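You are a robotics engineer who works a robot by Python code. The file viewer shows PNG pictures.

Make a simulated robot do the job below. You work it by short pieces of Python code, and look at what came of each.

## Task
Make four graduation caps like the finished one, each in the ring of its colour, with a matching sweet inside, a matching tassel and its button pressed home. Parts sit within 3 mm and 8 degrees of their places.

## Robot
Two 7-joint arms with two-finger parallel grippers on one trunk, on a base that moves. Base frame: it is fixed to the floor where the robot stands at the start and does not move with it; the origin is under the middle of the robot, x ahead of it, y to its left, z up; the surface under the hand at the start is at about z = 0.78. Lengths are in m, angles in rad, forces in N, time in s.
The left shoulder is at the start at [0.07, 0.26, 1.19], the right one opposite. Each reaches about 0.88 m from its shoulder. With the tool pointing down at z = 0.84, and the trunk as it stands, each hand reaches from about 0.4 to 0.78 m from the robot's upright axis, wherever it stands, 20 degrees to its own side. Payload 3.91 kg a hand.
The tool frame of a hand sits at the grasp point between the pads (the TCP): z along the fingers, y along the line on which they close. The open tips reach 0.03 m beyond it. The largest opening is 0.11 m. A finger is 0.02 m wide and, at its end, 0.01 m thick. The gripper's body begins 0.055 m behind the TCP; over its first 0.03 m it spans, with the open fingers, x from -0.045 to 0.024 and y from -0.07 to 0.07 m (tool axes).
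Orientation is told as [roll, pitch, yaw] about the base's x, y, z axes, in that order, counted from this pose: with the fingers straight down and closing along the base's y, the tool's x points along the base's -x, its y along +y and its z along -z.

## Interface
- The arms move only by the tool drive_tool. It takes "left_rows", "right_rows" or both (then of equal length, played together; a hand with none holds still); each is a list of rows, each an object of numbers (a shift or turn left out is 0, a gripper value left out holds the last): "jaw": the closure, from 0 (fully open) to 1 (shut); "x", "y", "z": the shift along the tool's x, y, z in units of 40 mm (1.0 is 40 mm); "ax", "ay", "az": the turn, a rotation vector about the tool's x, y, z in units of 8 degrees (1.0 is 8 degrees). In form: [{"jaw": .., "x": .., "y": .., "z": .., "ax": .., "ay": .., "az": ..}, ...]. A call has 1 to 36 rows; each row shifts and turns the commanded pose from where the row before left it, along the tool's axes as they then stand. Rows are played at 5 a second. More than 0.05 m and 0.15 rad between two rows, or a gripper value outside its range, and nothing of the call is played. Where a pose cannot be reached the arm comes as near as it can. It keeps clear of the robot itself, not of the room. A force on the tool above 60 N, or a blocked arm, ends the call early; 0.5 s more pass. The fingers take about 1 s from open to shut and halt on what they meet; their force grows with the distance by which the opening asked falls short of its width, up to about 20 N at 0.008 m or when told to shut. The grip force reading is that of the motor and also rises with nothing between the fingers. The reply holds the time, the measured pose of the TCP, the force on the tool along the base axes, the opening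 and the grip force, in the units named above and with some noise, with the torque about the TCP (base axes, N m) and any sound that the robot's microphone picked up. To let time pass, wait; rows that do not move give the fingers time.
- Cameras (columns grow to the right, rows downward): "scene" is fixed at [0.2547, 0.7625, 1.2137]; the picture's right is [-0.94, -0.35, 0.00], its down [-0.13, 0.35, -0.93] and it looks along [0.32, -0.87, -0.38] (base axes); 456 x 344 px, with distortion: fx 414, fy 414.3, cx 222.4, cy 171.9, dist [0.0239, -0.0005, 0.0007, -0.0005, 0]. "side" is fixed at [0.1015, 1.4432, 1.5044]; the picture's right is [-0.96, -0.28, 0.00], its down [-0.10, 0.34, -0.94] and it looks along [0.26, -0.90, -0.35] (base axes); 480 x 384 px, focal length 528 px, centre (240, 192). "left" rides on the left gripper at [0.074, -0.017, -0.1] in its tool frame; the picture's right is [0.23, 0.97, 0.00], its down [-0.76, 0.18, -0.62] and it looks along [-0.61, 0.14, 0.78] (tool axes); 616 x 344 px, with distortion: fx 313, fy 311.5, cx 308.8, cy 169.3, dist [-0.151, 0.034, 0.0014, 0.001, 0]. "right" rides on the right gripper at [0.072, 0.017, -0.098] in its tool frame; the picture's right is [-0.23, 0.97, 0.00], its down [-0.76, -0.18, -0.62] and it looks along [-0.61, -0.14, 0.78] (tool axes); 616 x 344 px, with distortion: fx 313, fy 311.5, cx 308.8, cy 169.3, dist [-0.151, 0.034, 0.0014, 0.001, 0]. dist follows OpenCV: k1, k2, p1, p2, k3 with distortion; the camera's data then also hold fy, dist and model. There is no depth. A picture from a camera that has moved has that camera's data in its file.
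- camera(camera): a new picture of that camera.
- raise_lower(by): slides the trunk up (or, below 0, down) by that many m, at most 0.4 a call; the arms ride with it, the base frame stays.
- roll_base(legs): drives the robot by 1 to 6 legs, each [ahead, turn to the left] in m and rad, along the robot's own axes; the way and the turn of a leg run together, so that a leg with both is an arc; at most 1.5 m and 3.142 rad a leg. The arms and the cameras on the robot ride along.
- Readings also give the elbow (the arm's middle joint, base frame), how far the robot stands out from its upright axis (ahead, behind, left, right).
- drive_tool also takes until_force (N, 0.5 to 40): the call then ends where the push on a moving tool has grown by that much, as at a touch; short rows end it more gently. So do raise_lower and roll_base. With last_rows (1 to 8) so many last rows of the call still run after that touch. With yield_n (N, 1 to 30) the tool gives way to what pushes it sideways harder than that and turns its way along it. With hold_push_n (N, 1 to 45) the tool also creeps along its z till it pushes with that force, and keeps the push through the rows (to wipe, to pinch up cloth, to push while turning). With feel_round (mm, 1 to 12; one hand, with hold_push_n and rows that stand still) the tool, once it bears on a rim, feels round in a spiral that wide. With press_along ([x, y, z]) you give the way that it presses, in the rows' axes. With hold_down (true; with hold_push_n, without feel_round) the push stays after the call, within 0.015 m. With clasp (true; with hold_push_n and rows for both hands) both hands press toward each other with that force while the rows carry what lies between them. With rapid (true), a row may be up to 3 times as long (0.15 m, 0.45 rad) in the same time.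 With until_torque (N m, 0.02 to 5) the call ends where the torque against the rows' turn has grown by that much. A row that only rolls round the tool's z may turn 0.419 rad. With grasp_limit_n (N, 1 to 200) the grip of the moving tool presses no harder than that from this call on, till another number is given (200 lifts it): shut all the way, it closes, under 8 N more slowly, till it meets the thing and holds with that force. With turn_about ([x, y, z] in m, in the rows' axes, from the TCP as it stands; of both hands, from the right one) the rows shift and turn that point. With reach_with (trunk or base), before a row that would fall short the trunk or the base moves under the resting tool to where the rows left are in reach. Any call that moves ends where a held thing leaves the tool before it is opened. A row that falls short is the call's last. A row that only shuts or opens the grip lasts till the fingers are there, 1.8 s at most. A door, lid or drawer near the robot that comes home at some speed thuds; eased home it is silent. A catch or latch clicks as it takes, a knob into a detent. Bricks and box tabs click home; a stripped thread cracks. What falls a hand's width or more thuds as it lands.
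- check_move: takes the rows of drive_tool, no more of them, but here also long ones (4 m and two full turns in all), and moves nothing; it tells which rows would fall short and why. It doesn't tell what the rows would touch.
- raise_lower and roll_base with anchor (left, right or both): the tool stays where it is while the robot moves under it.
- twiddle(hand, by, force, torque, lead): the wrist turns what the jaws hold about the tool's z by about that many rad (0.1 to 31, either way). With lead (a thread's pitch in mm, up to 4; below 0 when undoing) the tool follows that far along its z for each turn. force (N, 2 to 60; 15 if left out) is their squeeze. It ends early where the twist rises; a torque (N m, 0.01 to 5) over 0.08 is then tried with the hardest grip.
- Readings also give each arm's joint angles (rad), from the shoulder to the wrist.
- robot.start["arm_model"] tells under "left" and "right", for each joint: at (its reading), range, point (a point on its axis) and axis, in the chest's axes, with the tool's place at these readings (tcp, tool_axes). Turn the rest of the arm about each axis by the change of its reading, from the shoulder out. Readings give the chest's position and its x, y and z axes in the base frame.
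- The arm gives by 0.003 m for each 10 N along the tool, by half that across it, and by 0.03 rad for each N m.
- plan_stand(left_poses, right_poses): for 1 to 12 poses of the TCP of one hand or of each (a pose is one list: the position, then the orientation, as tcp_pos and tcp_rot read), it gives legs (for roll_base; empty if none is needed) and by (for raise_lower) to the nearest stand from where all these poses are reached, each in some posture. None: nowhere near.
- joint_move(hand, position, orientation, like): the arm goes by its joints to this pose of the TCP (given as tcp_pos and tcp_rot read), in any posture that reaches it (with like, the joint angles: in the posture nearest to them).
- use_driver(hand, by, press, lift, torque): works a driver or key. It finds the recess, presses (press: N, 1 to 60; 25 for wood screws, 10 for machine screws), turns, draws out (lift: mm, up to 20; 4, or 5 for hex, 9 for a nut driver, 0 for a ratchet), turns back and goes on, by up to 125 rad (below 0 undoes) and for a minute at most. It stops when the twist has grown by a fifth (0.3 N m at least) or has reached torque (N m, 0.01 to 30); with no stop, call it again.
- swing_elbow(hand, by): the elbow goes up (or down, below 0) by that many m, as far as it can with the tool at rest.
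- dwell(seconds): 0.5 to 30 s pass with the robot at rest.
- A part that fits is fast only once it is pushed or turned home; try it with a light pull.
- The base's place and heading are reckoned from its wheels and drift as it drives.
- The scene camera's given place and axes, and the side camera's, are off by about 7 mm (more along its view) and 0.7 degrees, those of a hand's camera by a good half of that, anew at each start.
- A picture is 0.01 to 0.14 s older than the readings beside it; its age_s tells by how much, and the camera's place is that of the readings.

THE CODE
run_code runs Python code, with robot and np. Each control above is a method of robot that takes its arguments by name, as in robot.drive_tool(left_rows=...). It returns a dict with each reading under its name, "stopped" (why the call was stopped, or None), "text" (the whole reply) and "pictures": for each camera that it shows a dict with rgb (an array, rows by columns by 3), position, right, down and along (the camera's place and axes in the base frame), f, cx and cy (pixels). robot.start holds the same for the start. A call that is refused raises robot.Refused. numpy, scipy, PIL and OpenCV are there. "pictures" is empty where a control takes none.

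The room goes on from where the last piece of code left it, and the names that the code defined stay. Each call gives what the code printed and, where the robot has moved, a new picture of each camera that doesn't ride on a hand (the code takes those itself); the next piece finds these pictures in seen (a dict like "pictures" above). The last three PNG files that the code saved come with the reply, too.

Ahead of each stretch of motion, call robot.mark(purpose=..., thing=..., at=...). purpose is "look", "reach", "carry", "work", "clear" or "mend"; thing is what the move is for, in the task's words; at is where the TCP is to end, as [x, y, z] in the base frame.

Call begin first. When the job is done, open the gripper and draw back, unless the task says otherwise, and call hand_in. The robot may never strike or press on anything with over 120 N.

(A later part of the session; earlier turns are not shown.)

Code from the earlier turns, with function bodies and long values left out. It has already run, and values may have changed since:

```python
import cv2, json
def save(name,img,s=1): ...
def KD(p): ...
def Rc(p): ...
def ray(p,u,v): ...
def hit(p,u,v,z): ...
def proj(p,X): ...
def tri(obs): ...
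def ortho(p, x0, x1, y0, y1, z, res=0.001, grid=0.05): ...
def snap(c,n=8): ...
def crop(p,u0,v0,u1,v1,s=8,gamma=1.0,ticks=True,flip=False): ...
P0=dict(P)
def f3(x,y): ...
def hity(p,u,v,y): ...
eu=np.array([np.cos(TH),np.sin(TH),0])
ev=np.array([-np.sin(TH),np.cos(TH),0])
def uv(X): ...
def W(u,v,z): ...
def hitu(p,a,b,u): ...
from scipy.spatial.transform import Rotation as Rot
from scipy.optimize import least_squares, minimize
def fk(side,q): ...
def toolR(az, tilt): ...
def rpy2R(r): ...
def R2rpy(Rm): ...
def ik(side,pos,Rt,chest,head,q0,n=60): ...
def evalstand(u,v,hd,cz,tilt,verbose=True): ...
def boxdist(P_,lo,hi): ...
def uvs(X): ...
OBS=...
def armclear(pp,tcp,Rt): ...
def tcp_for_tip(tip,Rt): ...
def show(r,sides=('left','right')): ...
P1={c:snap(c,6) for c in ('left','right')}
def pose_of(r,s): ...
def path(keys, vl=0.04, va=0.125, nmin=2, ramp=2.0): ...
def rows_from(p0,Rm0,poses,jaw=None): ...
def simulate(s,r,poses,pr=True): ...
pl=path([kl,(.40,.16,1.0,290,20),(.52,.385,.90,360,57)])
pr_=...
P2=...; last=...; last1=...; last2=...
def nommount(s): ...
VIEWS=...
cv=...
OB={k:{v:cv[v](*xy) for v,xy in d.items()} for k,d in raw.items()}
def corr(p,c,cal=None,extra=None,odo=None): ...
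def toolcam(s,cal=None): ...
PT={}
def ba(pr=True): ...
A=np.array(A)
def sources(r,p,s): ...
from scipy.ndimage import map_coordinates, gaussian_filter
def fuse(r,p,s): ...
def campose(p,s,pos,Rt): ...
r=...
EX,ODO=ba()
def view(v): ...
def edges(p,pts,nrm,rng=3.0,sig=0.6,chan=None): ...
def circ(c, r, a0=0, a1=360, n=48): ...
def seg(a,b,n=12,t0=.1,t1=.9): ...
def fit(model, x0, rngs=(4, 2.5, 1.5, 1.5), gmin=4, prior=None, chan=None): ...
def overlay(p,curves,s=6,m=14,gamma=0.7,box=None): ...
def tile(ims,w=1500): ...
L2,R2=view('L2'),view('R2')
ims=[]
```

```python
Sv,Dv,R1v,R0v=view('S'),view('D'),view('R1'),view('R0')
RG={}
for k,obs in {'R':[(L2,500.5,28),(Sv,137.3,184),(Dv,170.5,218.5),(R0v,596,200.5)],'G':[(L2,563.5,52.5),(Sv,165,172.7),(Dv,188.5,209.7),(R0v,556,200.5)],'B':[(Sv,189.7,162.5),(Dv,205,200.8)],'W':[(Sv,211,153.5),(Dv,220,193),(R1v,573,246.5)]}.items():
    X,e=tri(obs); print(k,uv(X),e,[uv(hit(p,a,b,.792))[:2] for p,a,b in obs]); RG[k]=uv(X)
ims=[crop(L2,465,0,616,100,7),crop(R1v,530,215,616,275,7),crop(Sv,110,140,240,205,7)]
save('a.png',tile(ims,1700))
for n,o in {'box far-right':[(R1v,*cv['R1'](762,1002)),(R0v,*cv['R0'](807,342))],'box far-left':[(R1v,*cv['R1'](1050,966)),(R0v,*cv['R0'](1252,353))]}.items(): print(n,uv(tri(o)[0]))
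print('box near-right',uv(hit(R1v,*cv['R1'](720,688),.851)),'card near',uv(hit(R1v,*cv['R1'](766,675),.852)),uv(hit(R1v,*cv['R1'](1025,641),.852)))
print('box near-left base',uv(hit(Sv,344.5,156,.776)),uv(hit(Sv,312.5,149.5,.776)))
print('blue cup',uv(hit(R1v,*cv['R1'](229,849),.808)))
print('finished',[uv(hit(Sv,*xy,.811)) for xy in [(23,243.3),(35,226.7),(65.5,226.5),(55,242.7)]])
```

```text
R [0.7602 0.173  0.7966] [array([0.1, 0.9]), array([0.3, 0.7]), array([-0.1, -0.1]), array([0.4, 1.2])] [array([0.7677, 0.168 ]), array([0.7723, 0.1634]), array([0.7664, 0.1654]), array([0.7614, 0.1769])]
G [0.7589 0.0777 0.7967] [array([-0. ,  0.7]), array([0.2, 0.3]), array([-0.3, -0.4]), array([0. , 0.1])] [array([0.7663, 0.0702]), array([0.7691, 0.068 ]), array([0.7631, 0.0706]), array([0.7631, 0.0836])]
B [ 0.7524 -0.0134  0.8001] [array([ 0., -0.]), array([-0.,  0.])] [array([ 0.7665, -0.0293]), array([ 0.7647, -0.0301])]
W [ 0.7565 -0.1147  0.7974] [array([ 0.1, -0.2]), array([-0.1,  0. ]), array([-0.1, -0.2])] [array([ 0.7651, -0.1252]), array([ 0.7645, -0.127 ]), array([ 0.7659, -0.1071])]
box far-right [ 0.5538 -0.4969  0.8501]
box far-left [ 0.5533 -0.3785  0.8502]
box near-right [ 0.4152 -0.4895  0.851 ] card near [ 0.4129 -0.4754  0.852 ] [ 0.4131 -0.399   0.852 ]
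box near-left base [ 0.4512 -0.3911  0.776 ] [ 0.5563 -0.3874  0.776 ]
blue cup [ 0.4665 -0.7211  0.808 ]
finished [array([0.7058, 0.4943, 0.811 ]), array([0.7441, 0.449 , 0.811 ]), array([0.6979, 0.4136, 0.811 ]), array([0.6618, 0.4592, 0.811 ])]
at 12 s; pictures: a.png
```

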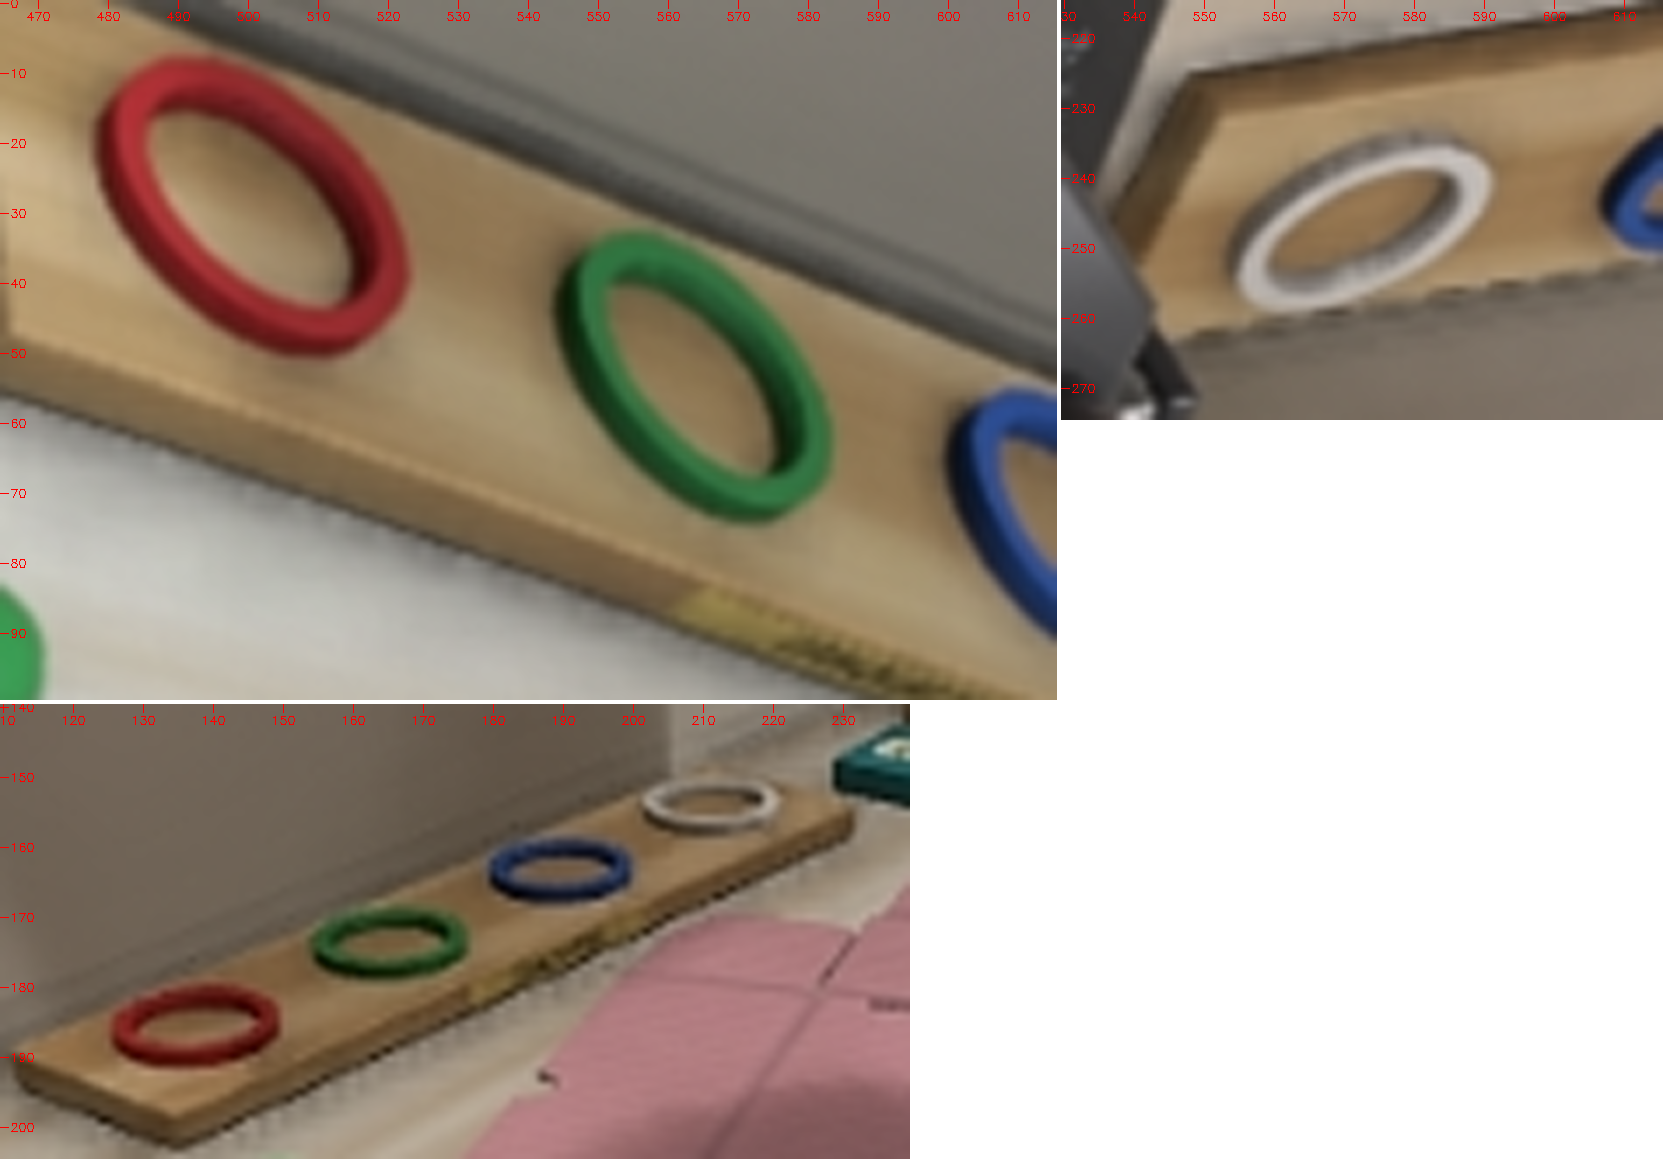

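```python
ZT=0.776
RING={'R':np.array([.761,.173]),'G':np.array([.760,.077]),'B':np.array([.759,-.019]),'W':np.array([.758,-.116])}
# obstacles: ('c',u,v,r,ztop) or ('b',lo,hi)
OBJ={'table':('b',(.14,-.81,.5),(.9,.6,ZT)),'wall':('b',(.822,-2,0),(2,2,2)),'rwall':('b',(-1,-2,0),(2,-.795,2)),'box':('b',(.445,-.498,.7),(.556,-.377,.853)),'boxcard':('b',(.41,-.478,.85),(.53,-.397,.855)),
 'shelf':('b',(.612,-.178,1.117),(.9,.33,1.14)),'stand':('b',(.712,-.18,.7),(.81,.235,.790)),'rack':('b',(.741,-.505,.7),(.79,-.30,.813)),'fin':('c',.703,.454,.043,.813),'finbtn':('c',.703,.454,.008,.828),'packet':('b',(.645,.255,.7),(.745,.33,.784)),
 'brooch':('b',(.69,-.275,.7),(.76,-.215,.792)),'bow':('c',.673,-.359,.026,.79),'conf':('c',.569,-.552,.028,.79),
 'cupW':('c',.5967,.3937,.021,.808),'cupR':('c',.6815,-.6068,.021,.808),'cupG':('c',.6772,-.734,.021,.808),'cupB':('c',.4665,-.721,.021,.808),
 'swR':('c',.536,.486,.012,.792),'swG':('c',.6635,.228,.012,.792),'swB':('c',.778,.328,.012,.792),'swW':('c',.619,-.272,.012,.792),
 'btnA':('c',.5335,.332,.008,.786),'btnB':('c',.535,.415,.008,.786),'btnC':('c',.77,.374,.008,.786),'btnN':('c',.459,-.293,.008,.786),
 'brdA':('c',.349,.382,.04,.787),'pinA':('c',.349,.382,.003,.798),'brdB':('c',.453,.422,.04,.787),'pinB':('c',.453,.422,.003,.798),'brdC':('c',.482,-.600,.04,.787),'pinC':('c',.482,-.6,.003,.798),'brdD':('c',.554,-.74,.04,.787),'pinD':('c',.554,-.74,.003,.798)}
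for k in RING: OBJ['ring'+k]=('c',*RING[k],.030,.796)
def boxpts(lo,hi,st=0.006):
    g=[np.linspace(a,b,max(2,int(np.ceil((b-a)/st))+1)) for a,b in zip(lo,hi)]; G=np.stack(np.meshgrid(*g,indexing='ij'),-1).reshape(-1,3)
    return G[(np.isclose(G,lo)|np.isclose(G,hi)).any(1)]
BODY=np.vstack([boxpts((-.045,-.07,-.085),(.024,.07,-.055),.008),boxpts((-.05,-.072,-.135),(.035,.072,-.085),.012),boxpts((.058,-.035,-.125),(.095,.035,-.088),.012),boxpts((-.04,-.04,-.22),(.04,.04,-.135),.015)])
def gpts(w):
    f=np.vstack([boxpts((-.0095,w/2,0.003),(.0095,w/2+.011,.03),.005),boxpts((-.0105,w/2,-.055),(.0105,w/2+.02,0.003),.007)])
    return np.vstack([f,f*[1,-1,1]])
def odist(Q,o):
    if o[0]=='b':
        lo,hi=np.array(o[1]),np.array(o[2]); d=np.maximum(lo-Q,Q-hi)
    else: d=np.stack([np.hypot(Q[:,0]-o[1],Q[:,1]-o[2])-o[3],Q[:,2]-o[4]],1)
    return (np.linalg.norm(np.maximum(d,0),axis=1)+np.minimum(d.max(1),0)).min()
def gclear(poses,ws,skip=(),top=4):
    out={}
    for k,w in zip(poses,np.broadcast_to(ws,len(poses))):
        Rt=toolR(k[3],k[4]); t=W(*k[:3])
        for nm,pts in (('f',gpts(w)),('b',BODY)):
            Q=uvs(pts@Rt.T+t)
            for n,o in OBJ.items():
                if n in skip and nm=='f': continue
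                out[nm+':'+n]=min(out.get(nm+':'+n,9),odist(Q,o))
    return [(n,round(float(d)*1000,1)) for n,d in sorted(out.items(),key=lambda x:x[1])[:top]]
OBS['shelf']=((.612,-.178,1.117),(.9,.33,1.14)); OBS['card']=((.62,-.15,1.14),(.9,.32,1.5)); OBS['table']=((.14,-.81,.7),(.9,.6,.78)); OBS['box']=((.41,-.5,.7),(.556,-.377,.855))
def kp(X,g,az,tilt):
    # key pose that puts the tool point g on the table-frame point X
    return np.r_[uv(W(*X)-toolR(az,tilt)@np.array(g,float)),az,tilt]
def off(k,f=0,l=0,z=0):
    a=np.radians(k[3]); return np.array(k,float)+[f*np.cos(a)-l*np.sin(a),f*np.sin(a)+l*np.cos(a),z,0,0]
EST={}; VAR={}; KEY={}; JAW={'left':.25,'right':.25}
for s in ('left','right'):
    EST[s]=fuse(last2,P2[s],s); VAR[s]=.7**2
def keyof(pos,Rm):
    az=np.degrees(np.arctan2(Rm[:,1]@eu,-Rm[:,1]@ev)); d=np.cos(np.radians(az))*eu+np.sin(np.radians(az))*ev
    return np.r_[uv(pos),az,np.degrees(np.arctan2(Rm[:,2]@d,-Rm[2,2]))]
def cur(s): return keyof(*EST[s])
def jaw_of(w): return float(np.clip(1-(w+0.0004)/0.11,0,1))
def w_of(j): return max(0,(1-j)*.11)
def update(s,r,target,dist):
    p=robot.camera(camera=s)['pictures'][s]; pos,Rm=fuse(r,p,s)
    if target is None: EST[s]=(pos,Rm); VAR[s]=.75**2; return
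    tp,tR=W(*target[:3]),toolR(target[3],target[4]); V=VAR[s]+(0.12+min(dist,0.3)*2.0)**2
    e=pos-tp; er=Rot.from_matrix(Rm@tR.T).as_rotvec()
    if np.linalg.norm(e)>0.003: V=9
    g=V/(V+.75**2); EST[s]=(tp+g*e,Rot.from_rotvec(g*er).as_matrix()@tR); VAR[s]=(1-g)*V
    print('   resid',s,np.round(1000*uv(e),1),'mrad',np.round(1000*er,1))
def prep(s,keys,w=None,vl=0.04,va=0.125,skip=(),wspan=(0,1),ramp=2.0,quiet=False):
    ps=path([cur(s)]+list(keys),vl,va,ramp=ramp); n=len(ps); j0=JAW[s]
    j1=j0 if w is None else jaw_of(w); f=np.clip((np.arange(1,n+1)/n-wspan[0])/(wspan[1]-wspan[0]),0,1); jw=j0+(j1-j0)*f
    ws=[max(w_of(j),HELD.get(s,0)) for j in jw]
    if not quiet: print(s,n,'rows; arm',simulate(s,last,ps,False),'hand',gclear(ps,ws,skip))
    return dict(s=s,ps=ps,jw=jw if w is not None else None)
HELD={}
def run(*plans,tail=0,**kw):
    global last
    n=max(len(p['ps']) for p in plans)+tail; args={}
    for p in plans:
        rows=rows_from(*EST[p['s']],p['ps'],p['jw']); rows+=[{'x':0.0} for _ in range(n-len(rows))]; args[p['s']+'_rows']=rows
    ck=robot.check_move(**args)['text']
    if 'every row is in reach' not in ck: print('NOT RUN:',ck); raise RuntimeError(ck)
    r=robot.drive_tool(**args,**kw); last=r; show(r,[p['s'] for p in plans])
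    for p in plans:
        s=p['s']; d=np.linalg.norm(W(*p['ps'][-1][:3])-EST[s][0]); update(s,r,None if r['stopped'] else p['ps'][-1],d)
        if p['jw'] is not None: JAW[s]=float(p['jw'][-1])
    return r
def grip(sides,w=0.0,**kw):
    global last
    j=1.0 if w==0 else jaw_of(w)
    r=robot.drive_tool(**{s+'_rows':[{'jaw':j}] for s in sides},**kw); last=r; show(r,sides)
    for s in sides:
        JAW[s]=j
        if w==0: HELD[s]=r[s+'_opening']
        else: HELD.pop(s,None)
    return r
NV=[3]
def look(s,n=4):
    p=campose(snap(s,n),s,*EST[s]); name=s[0].upper()+str(NV[0]); NV[0]+=1; VIEWS[name]=(s,p,False); q=corr(p,s); q['name']=name; return q
def mark(purpose,thing,k): robot.mark(purpose=purpose,thing=thing,at=[round(float(x),4) for x in W(*k[:3])])
GC=(0,0,0.018); HC=0.026
kL=kp((.5967,.3937,ZT+HC),GC,0,57); kR=kp((.6815,-.6068,ZT+HC),GC,-8,55)
a=prep('left',[off(kL,-.025,0,.035),kL],w=.07,vl=.025); b=prep('right',[off(kR,-.025,0,.035),kR],w=.07,vl=.025)
print(kL,kR)
```

```text
left 7 rows; arm ('table', 0.041) hand [('f:table', 11.5), ('f:cupW', 14.2), ('b:btnA', 23.2), ('b:brdB', 24.2)]
right 7 rows; arm ('table', 0.045) hand [('f:table', 11.3), ('f:cupR', 14.2), ('b:box', 15.3), ('b:conf', 17.9)]
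[ 0.5816  0.3937  0.8118  0.     57.    ] [ 0.6669 -0.6047  0.8123 -8.     55.    ]
at 12 s; pictures: none, as the robot has not moved
```

```python
mark('reach','white cup and red cup',kL)
run(a,b)
La,Ra=look('left'),look('right')
def fitcup(p,c,zr=None,r=None):
    ca=np.degrees(np.arctan2(*(uv(p['position'])[:2]-c[:2])[::-1]))
    def mod(x): return [(p,circ(x[:3],x[3],ca+120,ca+240,30)),(p,circ(x[:3],x[4]))]
    pri=(lambda x:[(x[2]-zr)*1e5]) if zr is not None else (lambda x:[(x[3]-r)*1e6])
    x,e=fit(mod,[c[0],c[1],c[2],.021,.0178],prior=pri,rngs=(3,2,1.5,1.5),gmin=2); return x,e,overlay(p,[m[1][0] for m in mod(x)],5,30)
x1,e1,i1=fitcup(La,np.array([.5967,.3937,.808]),zr=.808); x2,e2,i2=fitcup(Ra,np.array([.6815,-.6068,.808]),zr=.808)
print(x1,e1,x2,e2)
save('a.png',tile([i1,i2,crop(La,0,0,616,230,2),crop(Ra,0,0,616,230,2)]))
```

```text
t 15.3 stopped: None
  left uvz [0.5781 0.3865 0.8235] az -1.2 tilt 57.8 F [-10.2, -0.6, 24.6] open 0.0719 grip 2.7 
     q [1.299, 1.101, -1.707, 2.002, -0.232, -0.768, -1.34] elbow [0.2194 0.6021 1.0349]
  right uvz [ 0.666  -0.606   0.8121] az -7.9 tilt 54.9 F [-0.2, -1.3, 0.4] open 0.0709 grip 0.1 
     q [-1.164, 2.063, 0.26, 1.412, 0.141, -0.244, -0.969] elbow [ 0.2967 -0.57    1.1365]
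  chest [-0.0033, -0.0011, 1.0918] base [-0.0014, 0.0006, -0.212]
  >> ["left joints allow a turn about the tool's z of: [1.745, -4.538]", "right joints allow a turn about the tool's z of: [3.84, -2.443]"]
   resid left [-3.5 -6.8 11.2] mrad [-45.3   0.  -21. ]
   resid right [-1.1 -1.1 -0.5] mrad [ 1.4 -0.   1.3]
[0.5966 0.3931 0.808  0.0211 0.018 ] 0.2082571394229295 [ 0.6812 -0.6064  0.808   0.0217  0.0183] 0.10430110648414694
at 15 s; pictures: scene, side, a.png
```

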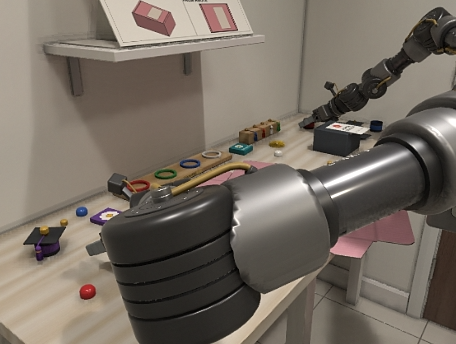

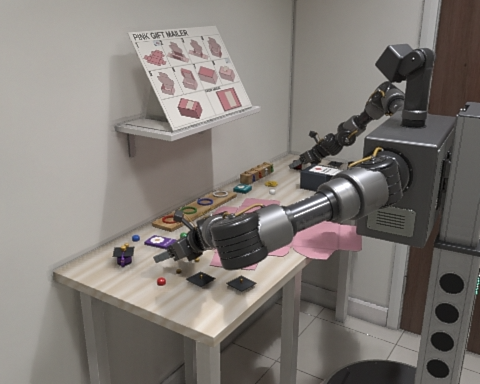

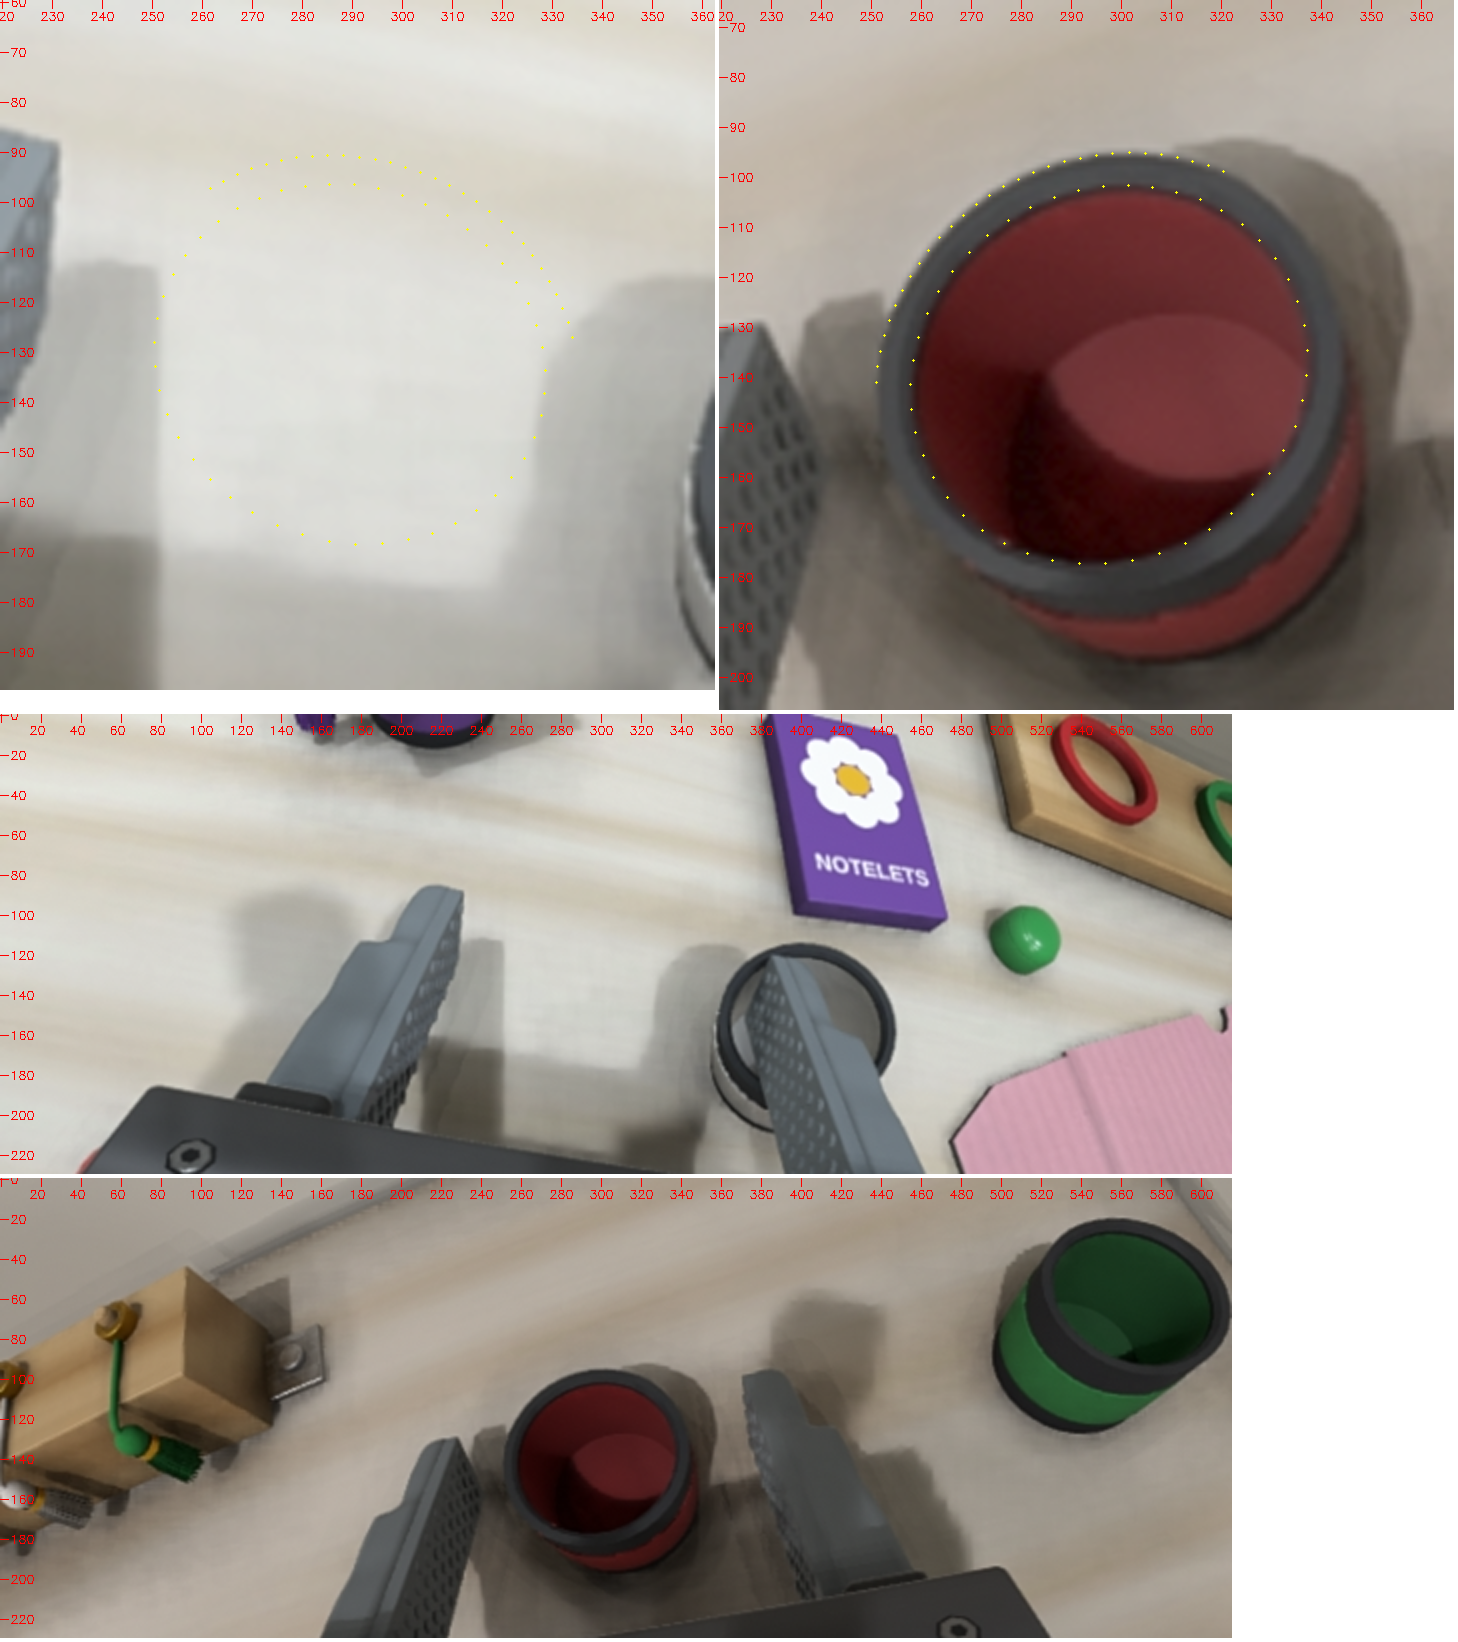

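```python
c=uv(hit(La,402.5,153,.808)); print('cup now',c)
k0=cur('left'); k1=off(k0,-.012,0,.04); k1[3:]=[0,57]
mark('mend','white cup',k1)
a=prep('left',[off(k0,0,0,.02),k1],vl=.015,quiet=True); run(a)
La=look('left')
save('a.png',tile([crop(La,0,0,616,260,2.4)]))
```

```text
cup now [0.5966 0.3371 0.808 ]
t 16.8 stopped: None
  left uvz [0.5708 0.3906 0.8534] az 0.9 tilt 56.7 F [0.4, 0.8, 0.2] open 0.0708 grip 0.0 
     q [1.445, 1.094, -1.723, 2.087, -0.51, -0.873, -1.148] elbow [0.2237 0.6024 1.0616]
  chest [-0.0009, -0.0003, 1.0878] base [-0.0014, 0.0006, -0.21]
  >> ["left joints allow a turn about the tool's z of: [1.92, -4.189]"]
   resid left [ 4.5  3.4 -9.6] mrad [40.5 -5.2 15.8]
at 17 s; pictures: scene, side, a.png
```

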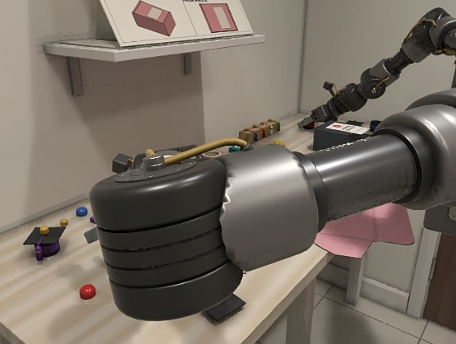

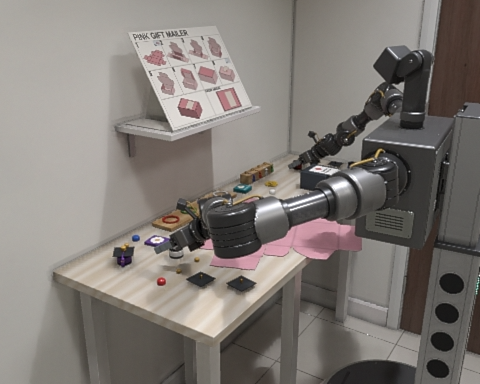

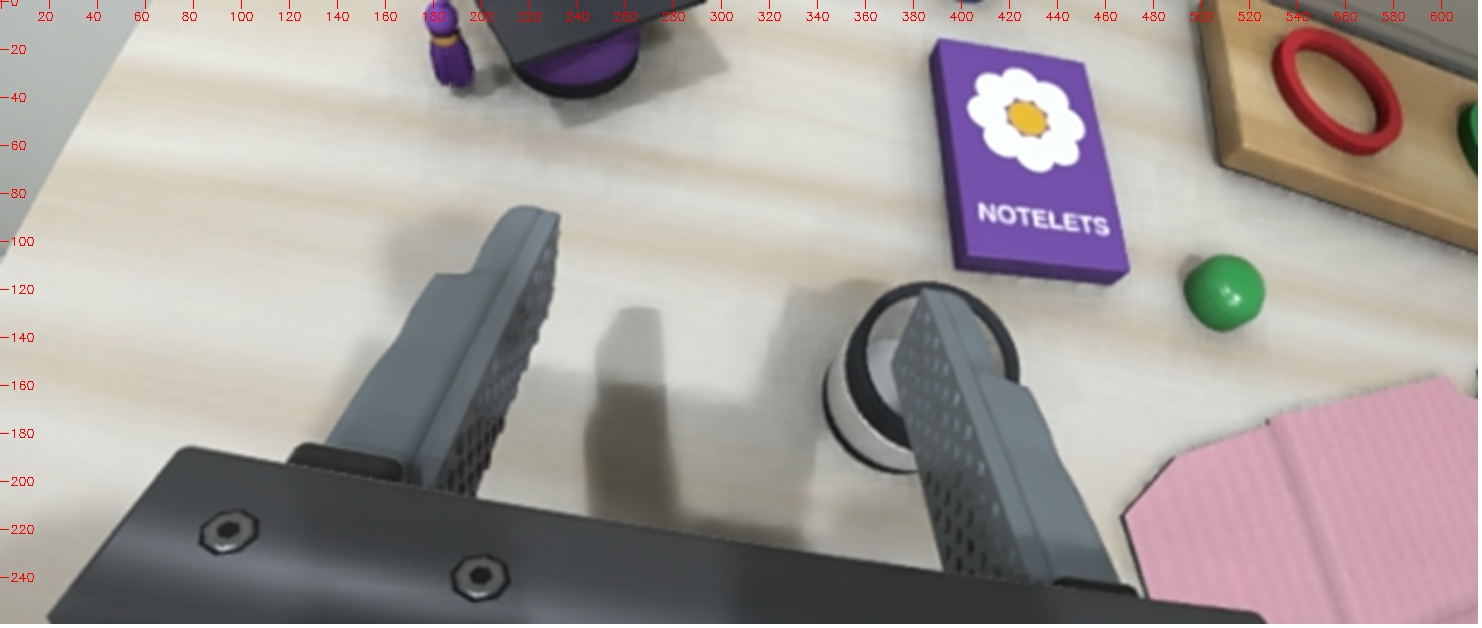

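```python
def update(s,r,target,dist,loaded=False):
    p=robot.camera(camera=s)['pictures'][s]; pos,Rm=fuse(r,p,s); MEAS[s]=(pos,Rm)
    if target is None: EST[s]=(pos,Rm); VAR[s]=.75**2; return
    tp,tR=W(*target[:3]),toolR(target[3],target[4]); V=VAR[s]+(0.10+min(dist,0.3)*1.5)**2
    e=pos-tp; er=Rot.from_matrix(Rm@tR.T).as_rotvec()
    g=V/(V+.75**2)
    if np.linalg.norm(r[s+'_wrist_force'])>3.5: g=0      # deflected: rows still start from the commanded pose
    elif np.linalg.norm(e)>0.0035: g=.9; V=9
    EST[s]=(tp+g*e,Rot.from_rotvec(g*er).as_matrix()@tR); VAR[s]=min((1-g)*V,.75**2)
    print('   resid',s,np.round(1000*uv(e),1),'mrad',np.round(1000*er,1))
MEAS={}
c=uv(hit(La,388.5,149,.808)); x,e,im=fitcup(La,c,zr=.808); print(c,x,e)
OBJ['cupW']=('c',x[0],x[1],.021,.808)
kL=kp((x[0],x[1],ZT+HC),GC,-3,57)
mark('reach','white cup',kL)
a=prep('left',[off(kL,-.012,0,.032)],vl=.02); run(a)
La=look('left'); x,e,im=fitcup(La,x[:3],zr=.808); print(x,e)
save('a.png',tile([im,crop(La,100,0,500,230,2)]))
```

```text
[0.6036 0.3397 0.808 ] [0.603  0.3387 0.808  0.0222 0.0179] 0.1382368361775461
left 5 rows; arm ('table', 0.073) hand [('f:cupW', 14.6), ('f:table', 43.5), ('b:brdB', 51.8), ('b:btnB', 53.2)]
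t 18.1 stopped: None
  left uvz [0.5768 0.3375 0.8427] az -2.8 tilt 56.7 F [0.0, -0.6, -0.3] open 0.0708 grip 0.0 
     q [1.403, 1.004, -1.707, 2.089, -0.478, -0.895, -1.143] elbow [0.2573 0.5822 1.0437]
  chest [-0.0009, -0.0003, 1.0879] base [-0.0014, 0.0006, -0.21]
  >> ["left joints allow a turn about the tool's z of: [1.92, -4.363]"]
   resid left [ 1.5 -1.3 -1.4] mrad [0.2 5.1 4. ]
[0.6034 0.3394 0.808  0.0221 0.018 ] 0.11083067078513485
at 18 s; pictures: scene, side, a.png
```

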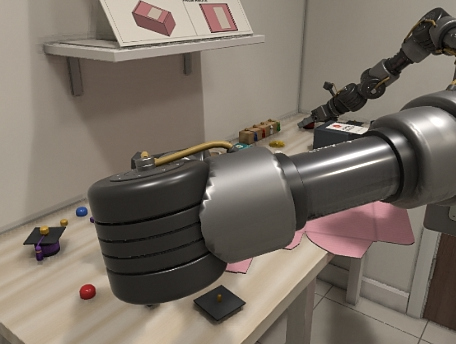

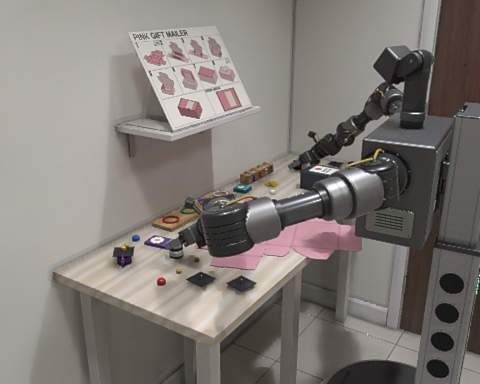

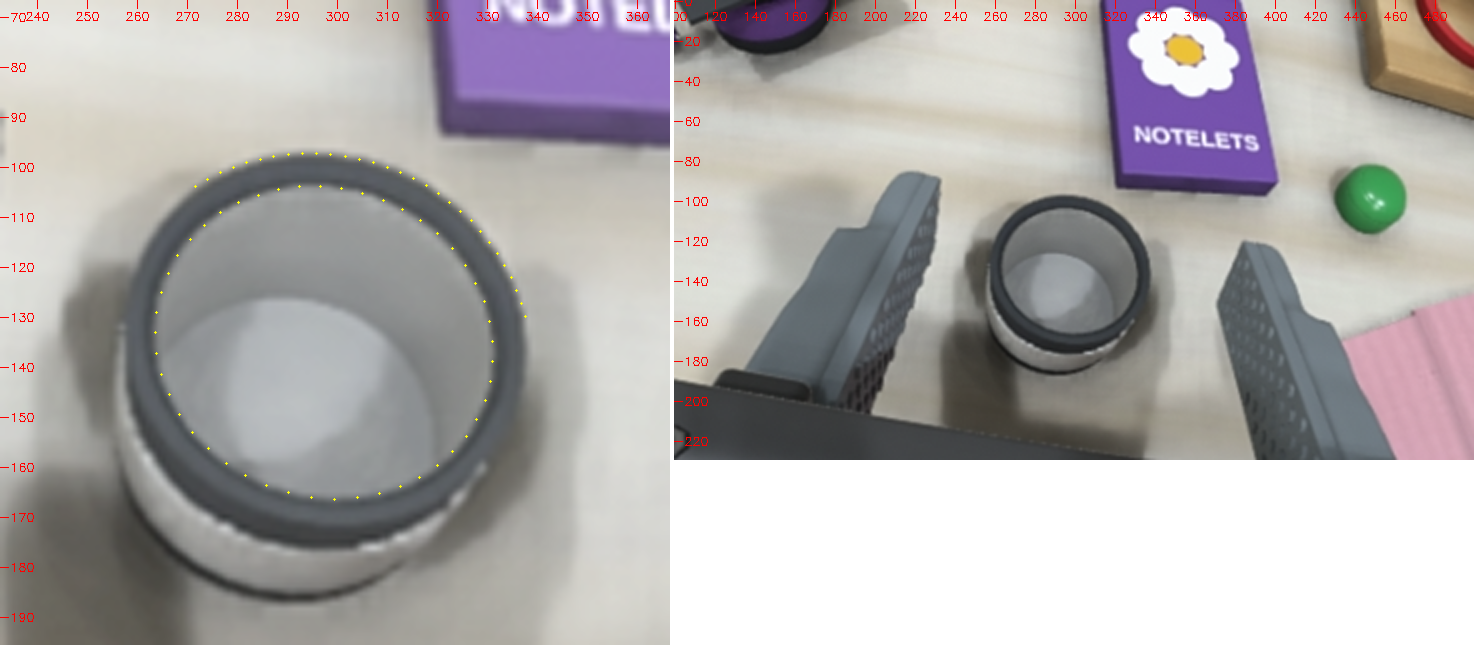

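```python
kL=kp((x[0],x[1],ZT+HC),GC,-3,57)
a=prep('left',[kL],w=.062,vl=.015); r=run(a,until_force=5)
La,Ra=look('left'),look('right')
x1,e1,i1=fitcup(La,x[:3],zr=.808); x2,e2,i2=fitcup(Ra,np.array([.6815,-.6068,.808]),zr=.808); print(x1,e1,x2,e2)
def intool(s,X): return EST[s][1].T@(W(*X[:3])-EST[s][0])
print(intool('left',x1),intool('right',x2))
if not r['stopped'] and e1<.2 and e2<.2 and abs(intool('left',x1)[1])<.003 and abs(intool('right',x2)[1])<.003:
    grip(['left','right'],grasp_limit_n=12)
    La,Ra=look('left'),look('right')
    x1,e1,i1=fitcup(La,x1[:3],zr=.808); x2,e2,i2=fitcup(Ra,x2[:3],zr=.808); print(x1,e1,x2,e2); print(intool('left',x1),intool('right',x2))
save('a.png',tile([i1,i2]))
```

```text
left 5 rows; arm ('table', 0.041) hand [('f:cupW', 9.5), ('f:table', 11.5), ('b:btnB', 18.9), ('b:btnA', 20.0)]
t 20.4 stopped: None
  left uvz [0.5883 0.3398 0.811 ] az -2.7 tilt 56.8 F [0.9, -0.1, 0.6] open 0.062 grip 0.1 
     q [1.319, 0.979, -1.724, 2.011, -0.311, -0.885, -1.288] elbow [0.2565 0.5784 1.0254]
  chest [-0.0008, -0.0003, 1.0879] base [-0.0014, 0.0006, -0.21]
  >> ["left joints allow a turn about the tool's z of: [1.92, -4.538]"]
   resid left [ 0.1 -0.2 -0.9] mrad [4.7 3.1 4.8]
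[0.6036 0.3392 0.808  0.0223 0.018 ] 0.14853573744729398 [ 0.6807 -0.6077  0.808   0.0202  0.0201] 0.3476360647943699
[0.0054 0.0001 0.0147] [0.005  0.0004 0.0142]
at 20 s; pictures: scene, side, a.png
```

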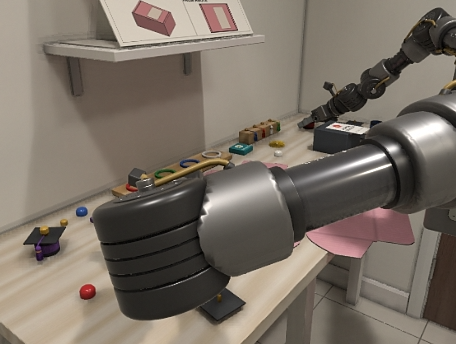

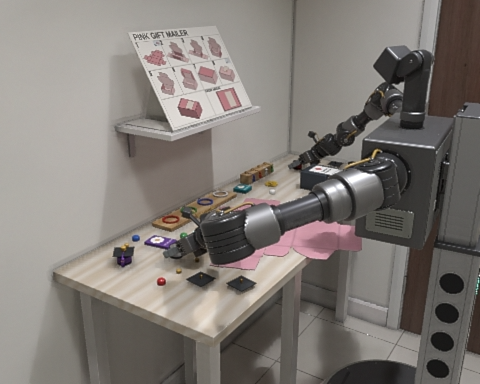

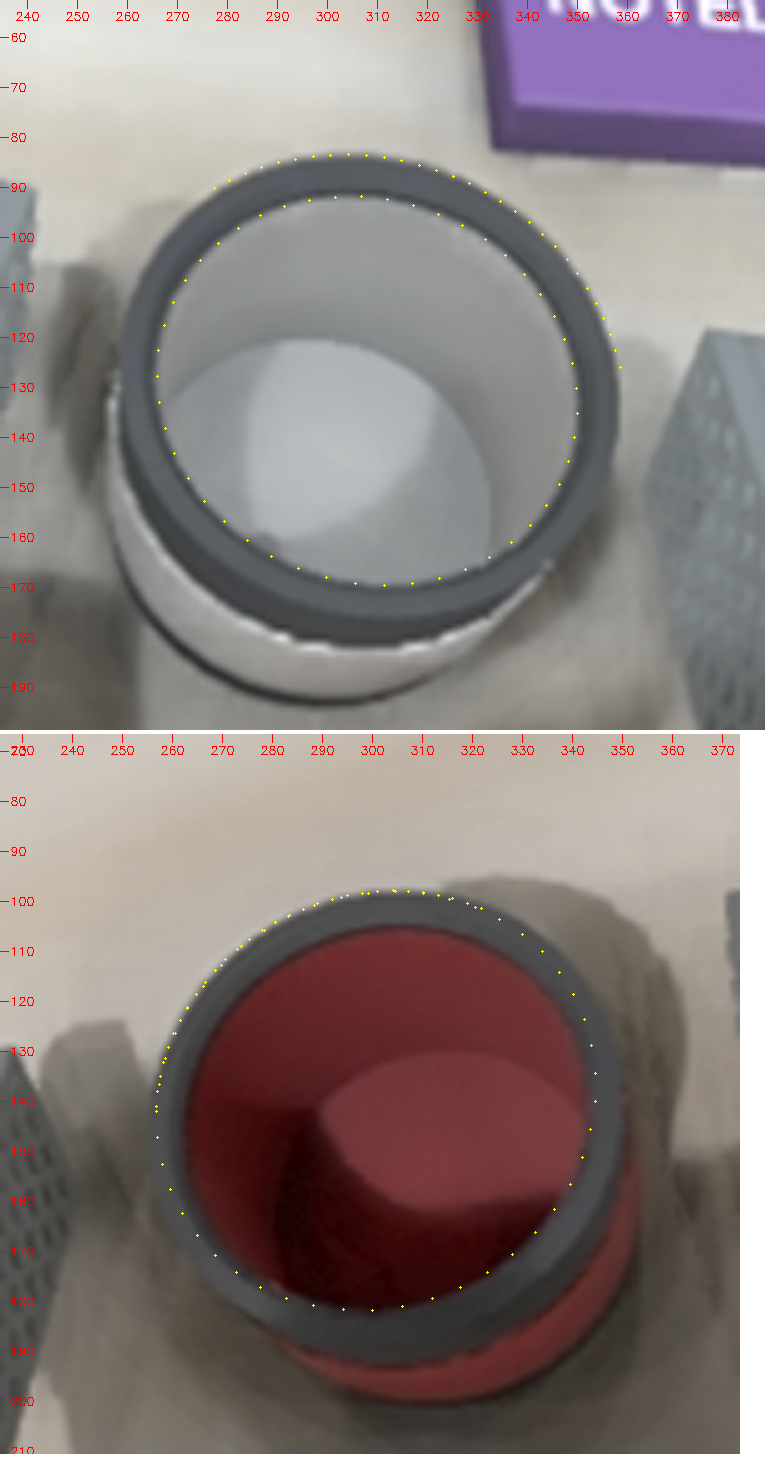

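```python
print(uv(last['right_tcp_pos']),cur('right'),uv(fuse(last,robot.camera(camera='right')['pictures']['right'],'right')[0]))
def gradimg(p):
    im=gaussian_filter(np.sqrt(p['rgb'].astype(np.float32)/255)*255,(0.8,0.8,0)); return np.gradient(im,axis=1),np.gradient(im,axis=0)
def search(model,x0,rad=0.005,st=0.0005):
    x0=np.array(x0,float); g=np.arange(-rad,rad+1e-9,st); DU,DV=np.meshgrid(g,g,indexing='ij'); Dl=DU.ravel()[:,None]*eu+DV.ravel()[:,None]*ev
    sc=np.zeros(len(Dl)); cache={}
    for p,(X,Tn) in model(x0):
        if id(p) not in cache: cache[id(p)]=gradimg(p)
        gx,gy=cache[id(p)]; a=proj(p,X); t=proj(p,X+1e-4*Tn)-a; t/=np.linalg.norm(t,axis=1)[:,None]+1e-12
        A=proj(p,(X[None]+Dl[:,None]).reshape(-1,3)).reshape(len(Dl),len(X),2)
        v=sum((map_coordinates(gx[...,c],[A[...,1],A[...,0]],order=1)*-t[:,1]+map_coordinates(gy[...,c],[A[...,1],A[...,0]],order=1)*t[:,0])**2 for c in range(3))
        sc+=np.minimum(v,30**2).__pow__(0.25).sum(1)
    i=sc.argmax(); x0[0]+=DU.ravel()[i]; x0[1]+=DV.ravel()[i]; return x0
def camang(p,c): return np.degrees(np.arctan2(*(uv(p['position'])[:2]-np.array(c)[:2])[::-1]))
def fitcup(p,c,zr=None,rad=.005):
    ca=camang(p,c)
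    def mod(x): return [(p,circ(x[:3],x[3],ca+125,ca+235,30)),(p,circ(x[:3],x[4]))]
    pri=(lambda x:[(x[2]-zr)*1e5]) if zr is not None else (lambda x:[(x[3]+x[4]-.0401)*1e6])
    x=search(mod,[c[0],c[1],c[2] if zr is None else zr,.022,.0181],rad)
    x,e=fit(mod,x,prior=pri,rngs=(2,1.5,1.5),gmin=2); return x,e,overlay(p,[m[1][0] for m in mod(x)],4,24)
mark('reach','white cup and red cup',cur('left'))
grip(['left','right'],grasp_limit_n=12)
for s in ('left','right'): update(s,last,cur(s),0.1)
La,Ra=look('left'),look('right')
x1,e1,i1=fitcup(La,x1[:3],zr=.808); x2,e2,i2=fitcup(Ra,x2[:3],zr=.808); print(x1,e1,x2,e2); print(intool('left',x1),intool('right',x2))
save('a.png',tile([i1,i2]))
```

```text
[ 0.6691 -0.6049  0.8105] [ 0.6663 -0.6053  0.8121 -7.9605 54.9838] [ 0.6688 -0.6045  0.8108]
t 23.0 stopped: None
  left uvz [0.5882 0.3399 0.8107] az -2.8 tilt 57.0 F [0.0, -0.5, 1.5] open 0.0408 grip 11.6 
     q [1.314, 0.981, -1.724, 2.011, -0.297, -0.881, -1.297] elbow [0.2567 0.5789 1.0266]
  right uvz [ 0.6668 -0.6056  0.8112] az -8.0 tilt 54.8 F [0.2, 0.6, -0.3] open 0.0412 grip 11.8 
     q [-1.138, 2.053, 0.25, 1.424, 0.129, -0.241, -0.976] elbow [ 0.2911 -0.5724  1.1397]
  chest [-0.0009, -0.0003, 1.0879] base [-0.0014, 0.0006, -0.21]
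  >> ["left joints allow a turn about the tool's z of: [1.92, -4.538]", "right joints allow a turn about the tool's z of: [4.014, -2.443]"]
   resid left [-0.4 -0.2 -1.1] mrad [-1.6  0.2  0.7]
   resid right [ 0.1 -0.6 -0.5] mrad [1.3 3.1 0.2]
[0.6032 0.3388 0.808  0.0224 0.018 ] 0.16531931010679007 [ 0.6796 -0.6064  0.808   0.022   0.0184] 0.09369289406992501
[0.0056 0.0005 0.0143] [ 0.0044 -0.001   0.013 ]
at 23 s; pictures: scene, side, a.png
```

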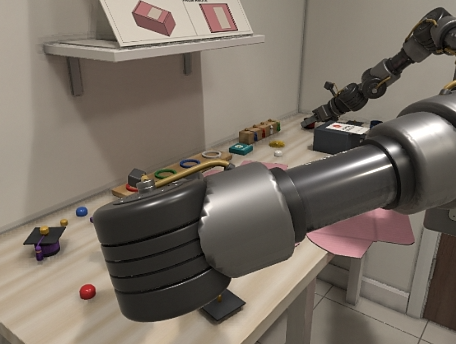

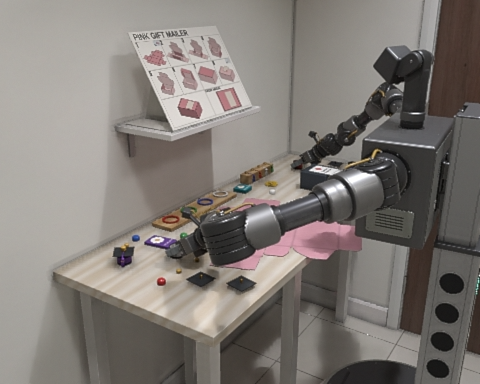

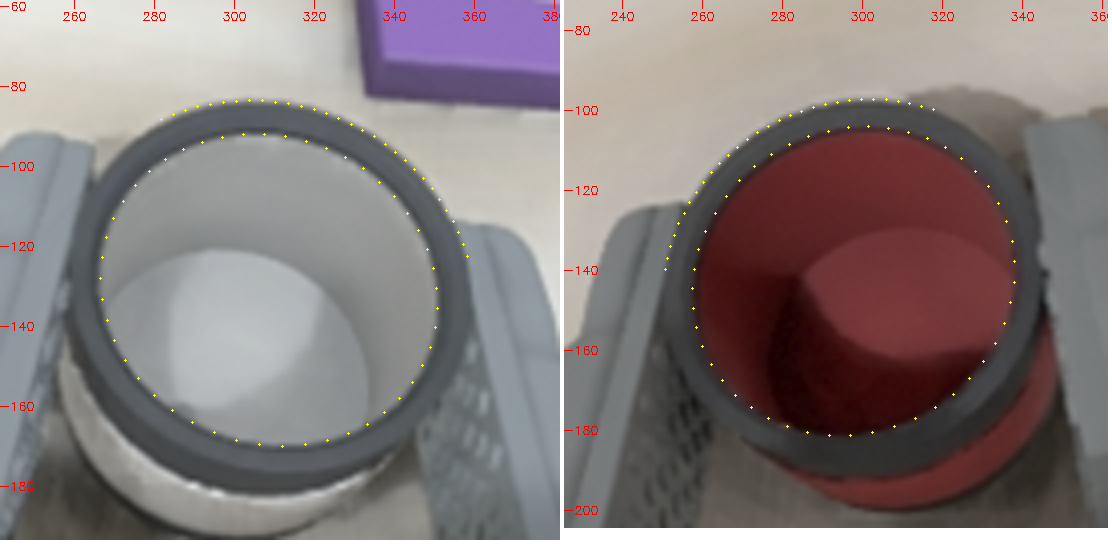

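```python
HP={'left':intool('left',x1),'right':intool('right',x2)}
ZS=0.790; ZRIM=ZS+0.032
del OBJ['cupW'],OBJ['cupR']
kW=kp((*RING['W'],ZRIM),HP['left'],-29,57); k0=cur('left')
kh=off(kW,-.04,0,.035)
a=prep('left',[off(k0,0,-.01,.04),(.66,.10,.875,-18,57),kh])
simulate('left',last,np.vstack([a['ps'],path([kh,off(kW,0,0,.012),kW])]))
mark('carry','white cup',kW); run(a)
La=look('left'); Sa=corr(snap('scene',4),'scene')
save('a.png',tile([crop(La,0,0,616,230,2.4),crop(Sa,100,0,456,220,4)]))
```

```text
left 15 rows; arm ('table', 0.05) hand [('f:table', 20.1), ('b:btnB', 27.4), ('b:btnA', 28.1), ('b:table', 36.7)]
0 [ 0.588  0.34   0.82  -2.89  56.916] e 0.000 [ 1.34  0.99 -1.71  2.02 -0.35 -0.88 -1.26] [0.26 0.58 1.03] ('table', 0.05)
3 [ 0.607  0.266  0.865 -6.837 56.945] e 0.000 [ 1.47  0.81 -1.66  2.03 -0.67 -0.9  -0.98] [0.31 0.54 1.06] ('table', 0.095)
6 [  0.641   0.16    0.873 -14.059  56.988] e 0.000 [ 1.49  0.55 -1.65  1.87 -0.71 -0.86 -0.97] [0.37 0.46 1.06] ('table', 0.103)
9 [  0.673   0.054   0.874 -20.813  57.   ] e 0.000 [ 1.48  0.31 -1.64  1.64 -0.65 -0.77 -1.06] [0.41 0.38 1.05] ('shelf', 0.084)
12 [  0.701  -0.053   0.866 -27.04   57.   ] e 0.000 [ 1.47  0.05 -1.66  1.31 -0.55 -0.63 -1.19] [0.43 0.28 1.05] ('shelf', 0.073)
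15 [  0.716  -0.092   0.858 -29.     57.   ] e 0.000 [ 1.46 -0.07 -1.68  1.12 -0.5  -0.54 -1.26] [0.43 0.24 1.04] ('shelf', 0.075)
18 [  0.745  -0.108   0.825 -29.     57.   ] e 0.000 [ 1.4  -0.18 -1.73  0.84 -0.41 -0.4  -1.35] [0.42 0.19 1.02] ('table', 0.055)
t 26.4 stopped: None
  left uvz [ 0.7078 -0.0883  0.8589] az -29.0 tilt 57.0 F [-0.1, -0.5, -0.6] open 0.0408 grip 11.4 
     q [1.457, -0.047, -1.679, 1.175, -0.515, -0.569, -1.246] elbow [0.4293 0.2421 1.044 ]
  chest [0.0003, -0.0006, 1.0893] base [-0.0014, 0.0006, -0.21]
  >> ["left joints allow a turn about the tool's z of: [2.618, -3.142]"]
   resid left [-1.2  0.4 -1.7] mrad [ 4.7 -2.6 -1.8]
at 26 s; pictures: scene, side, a.png
```

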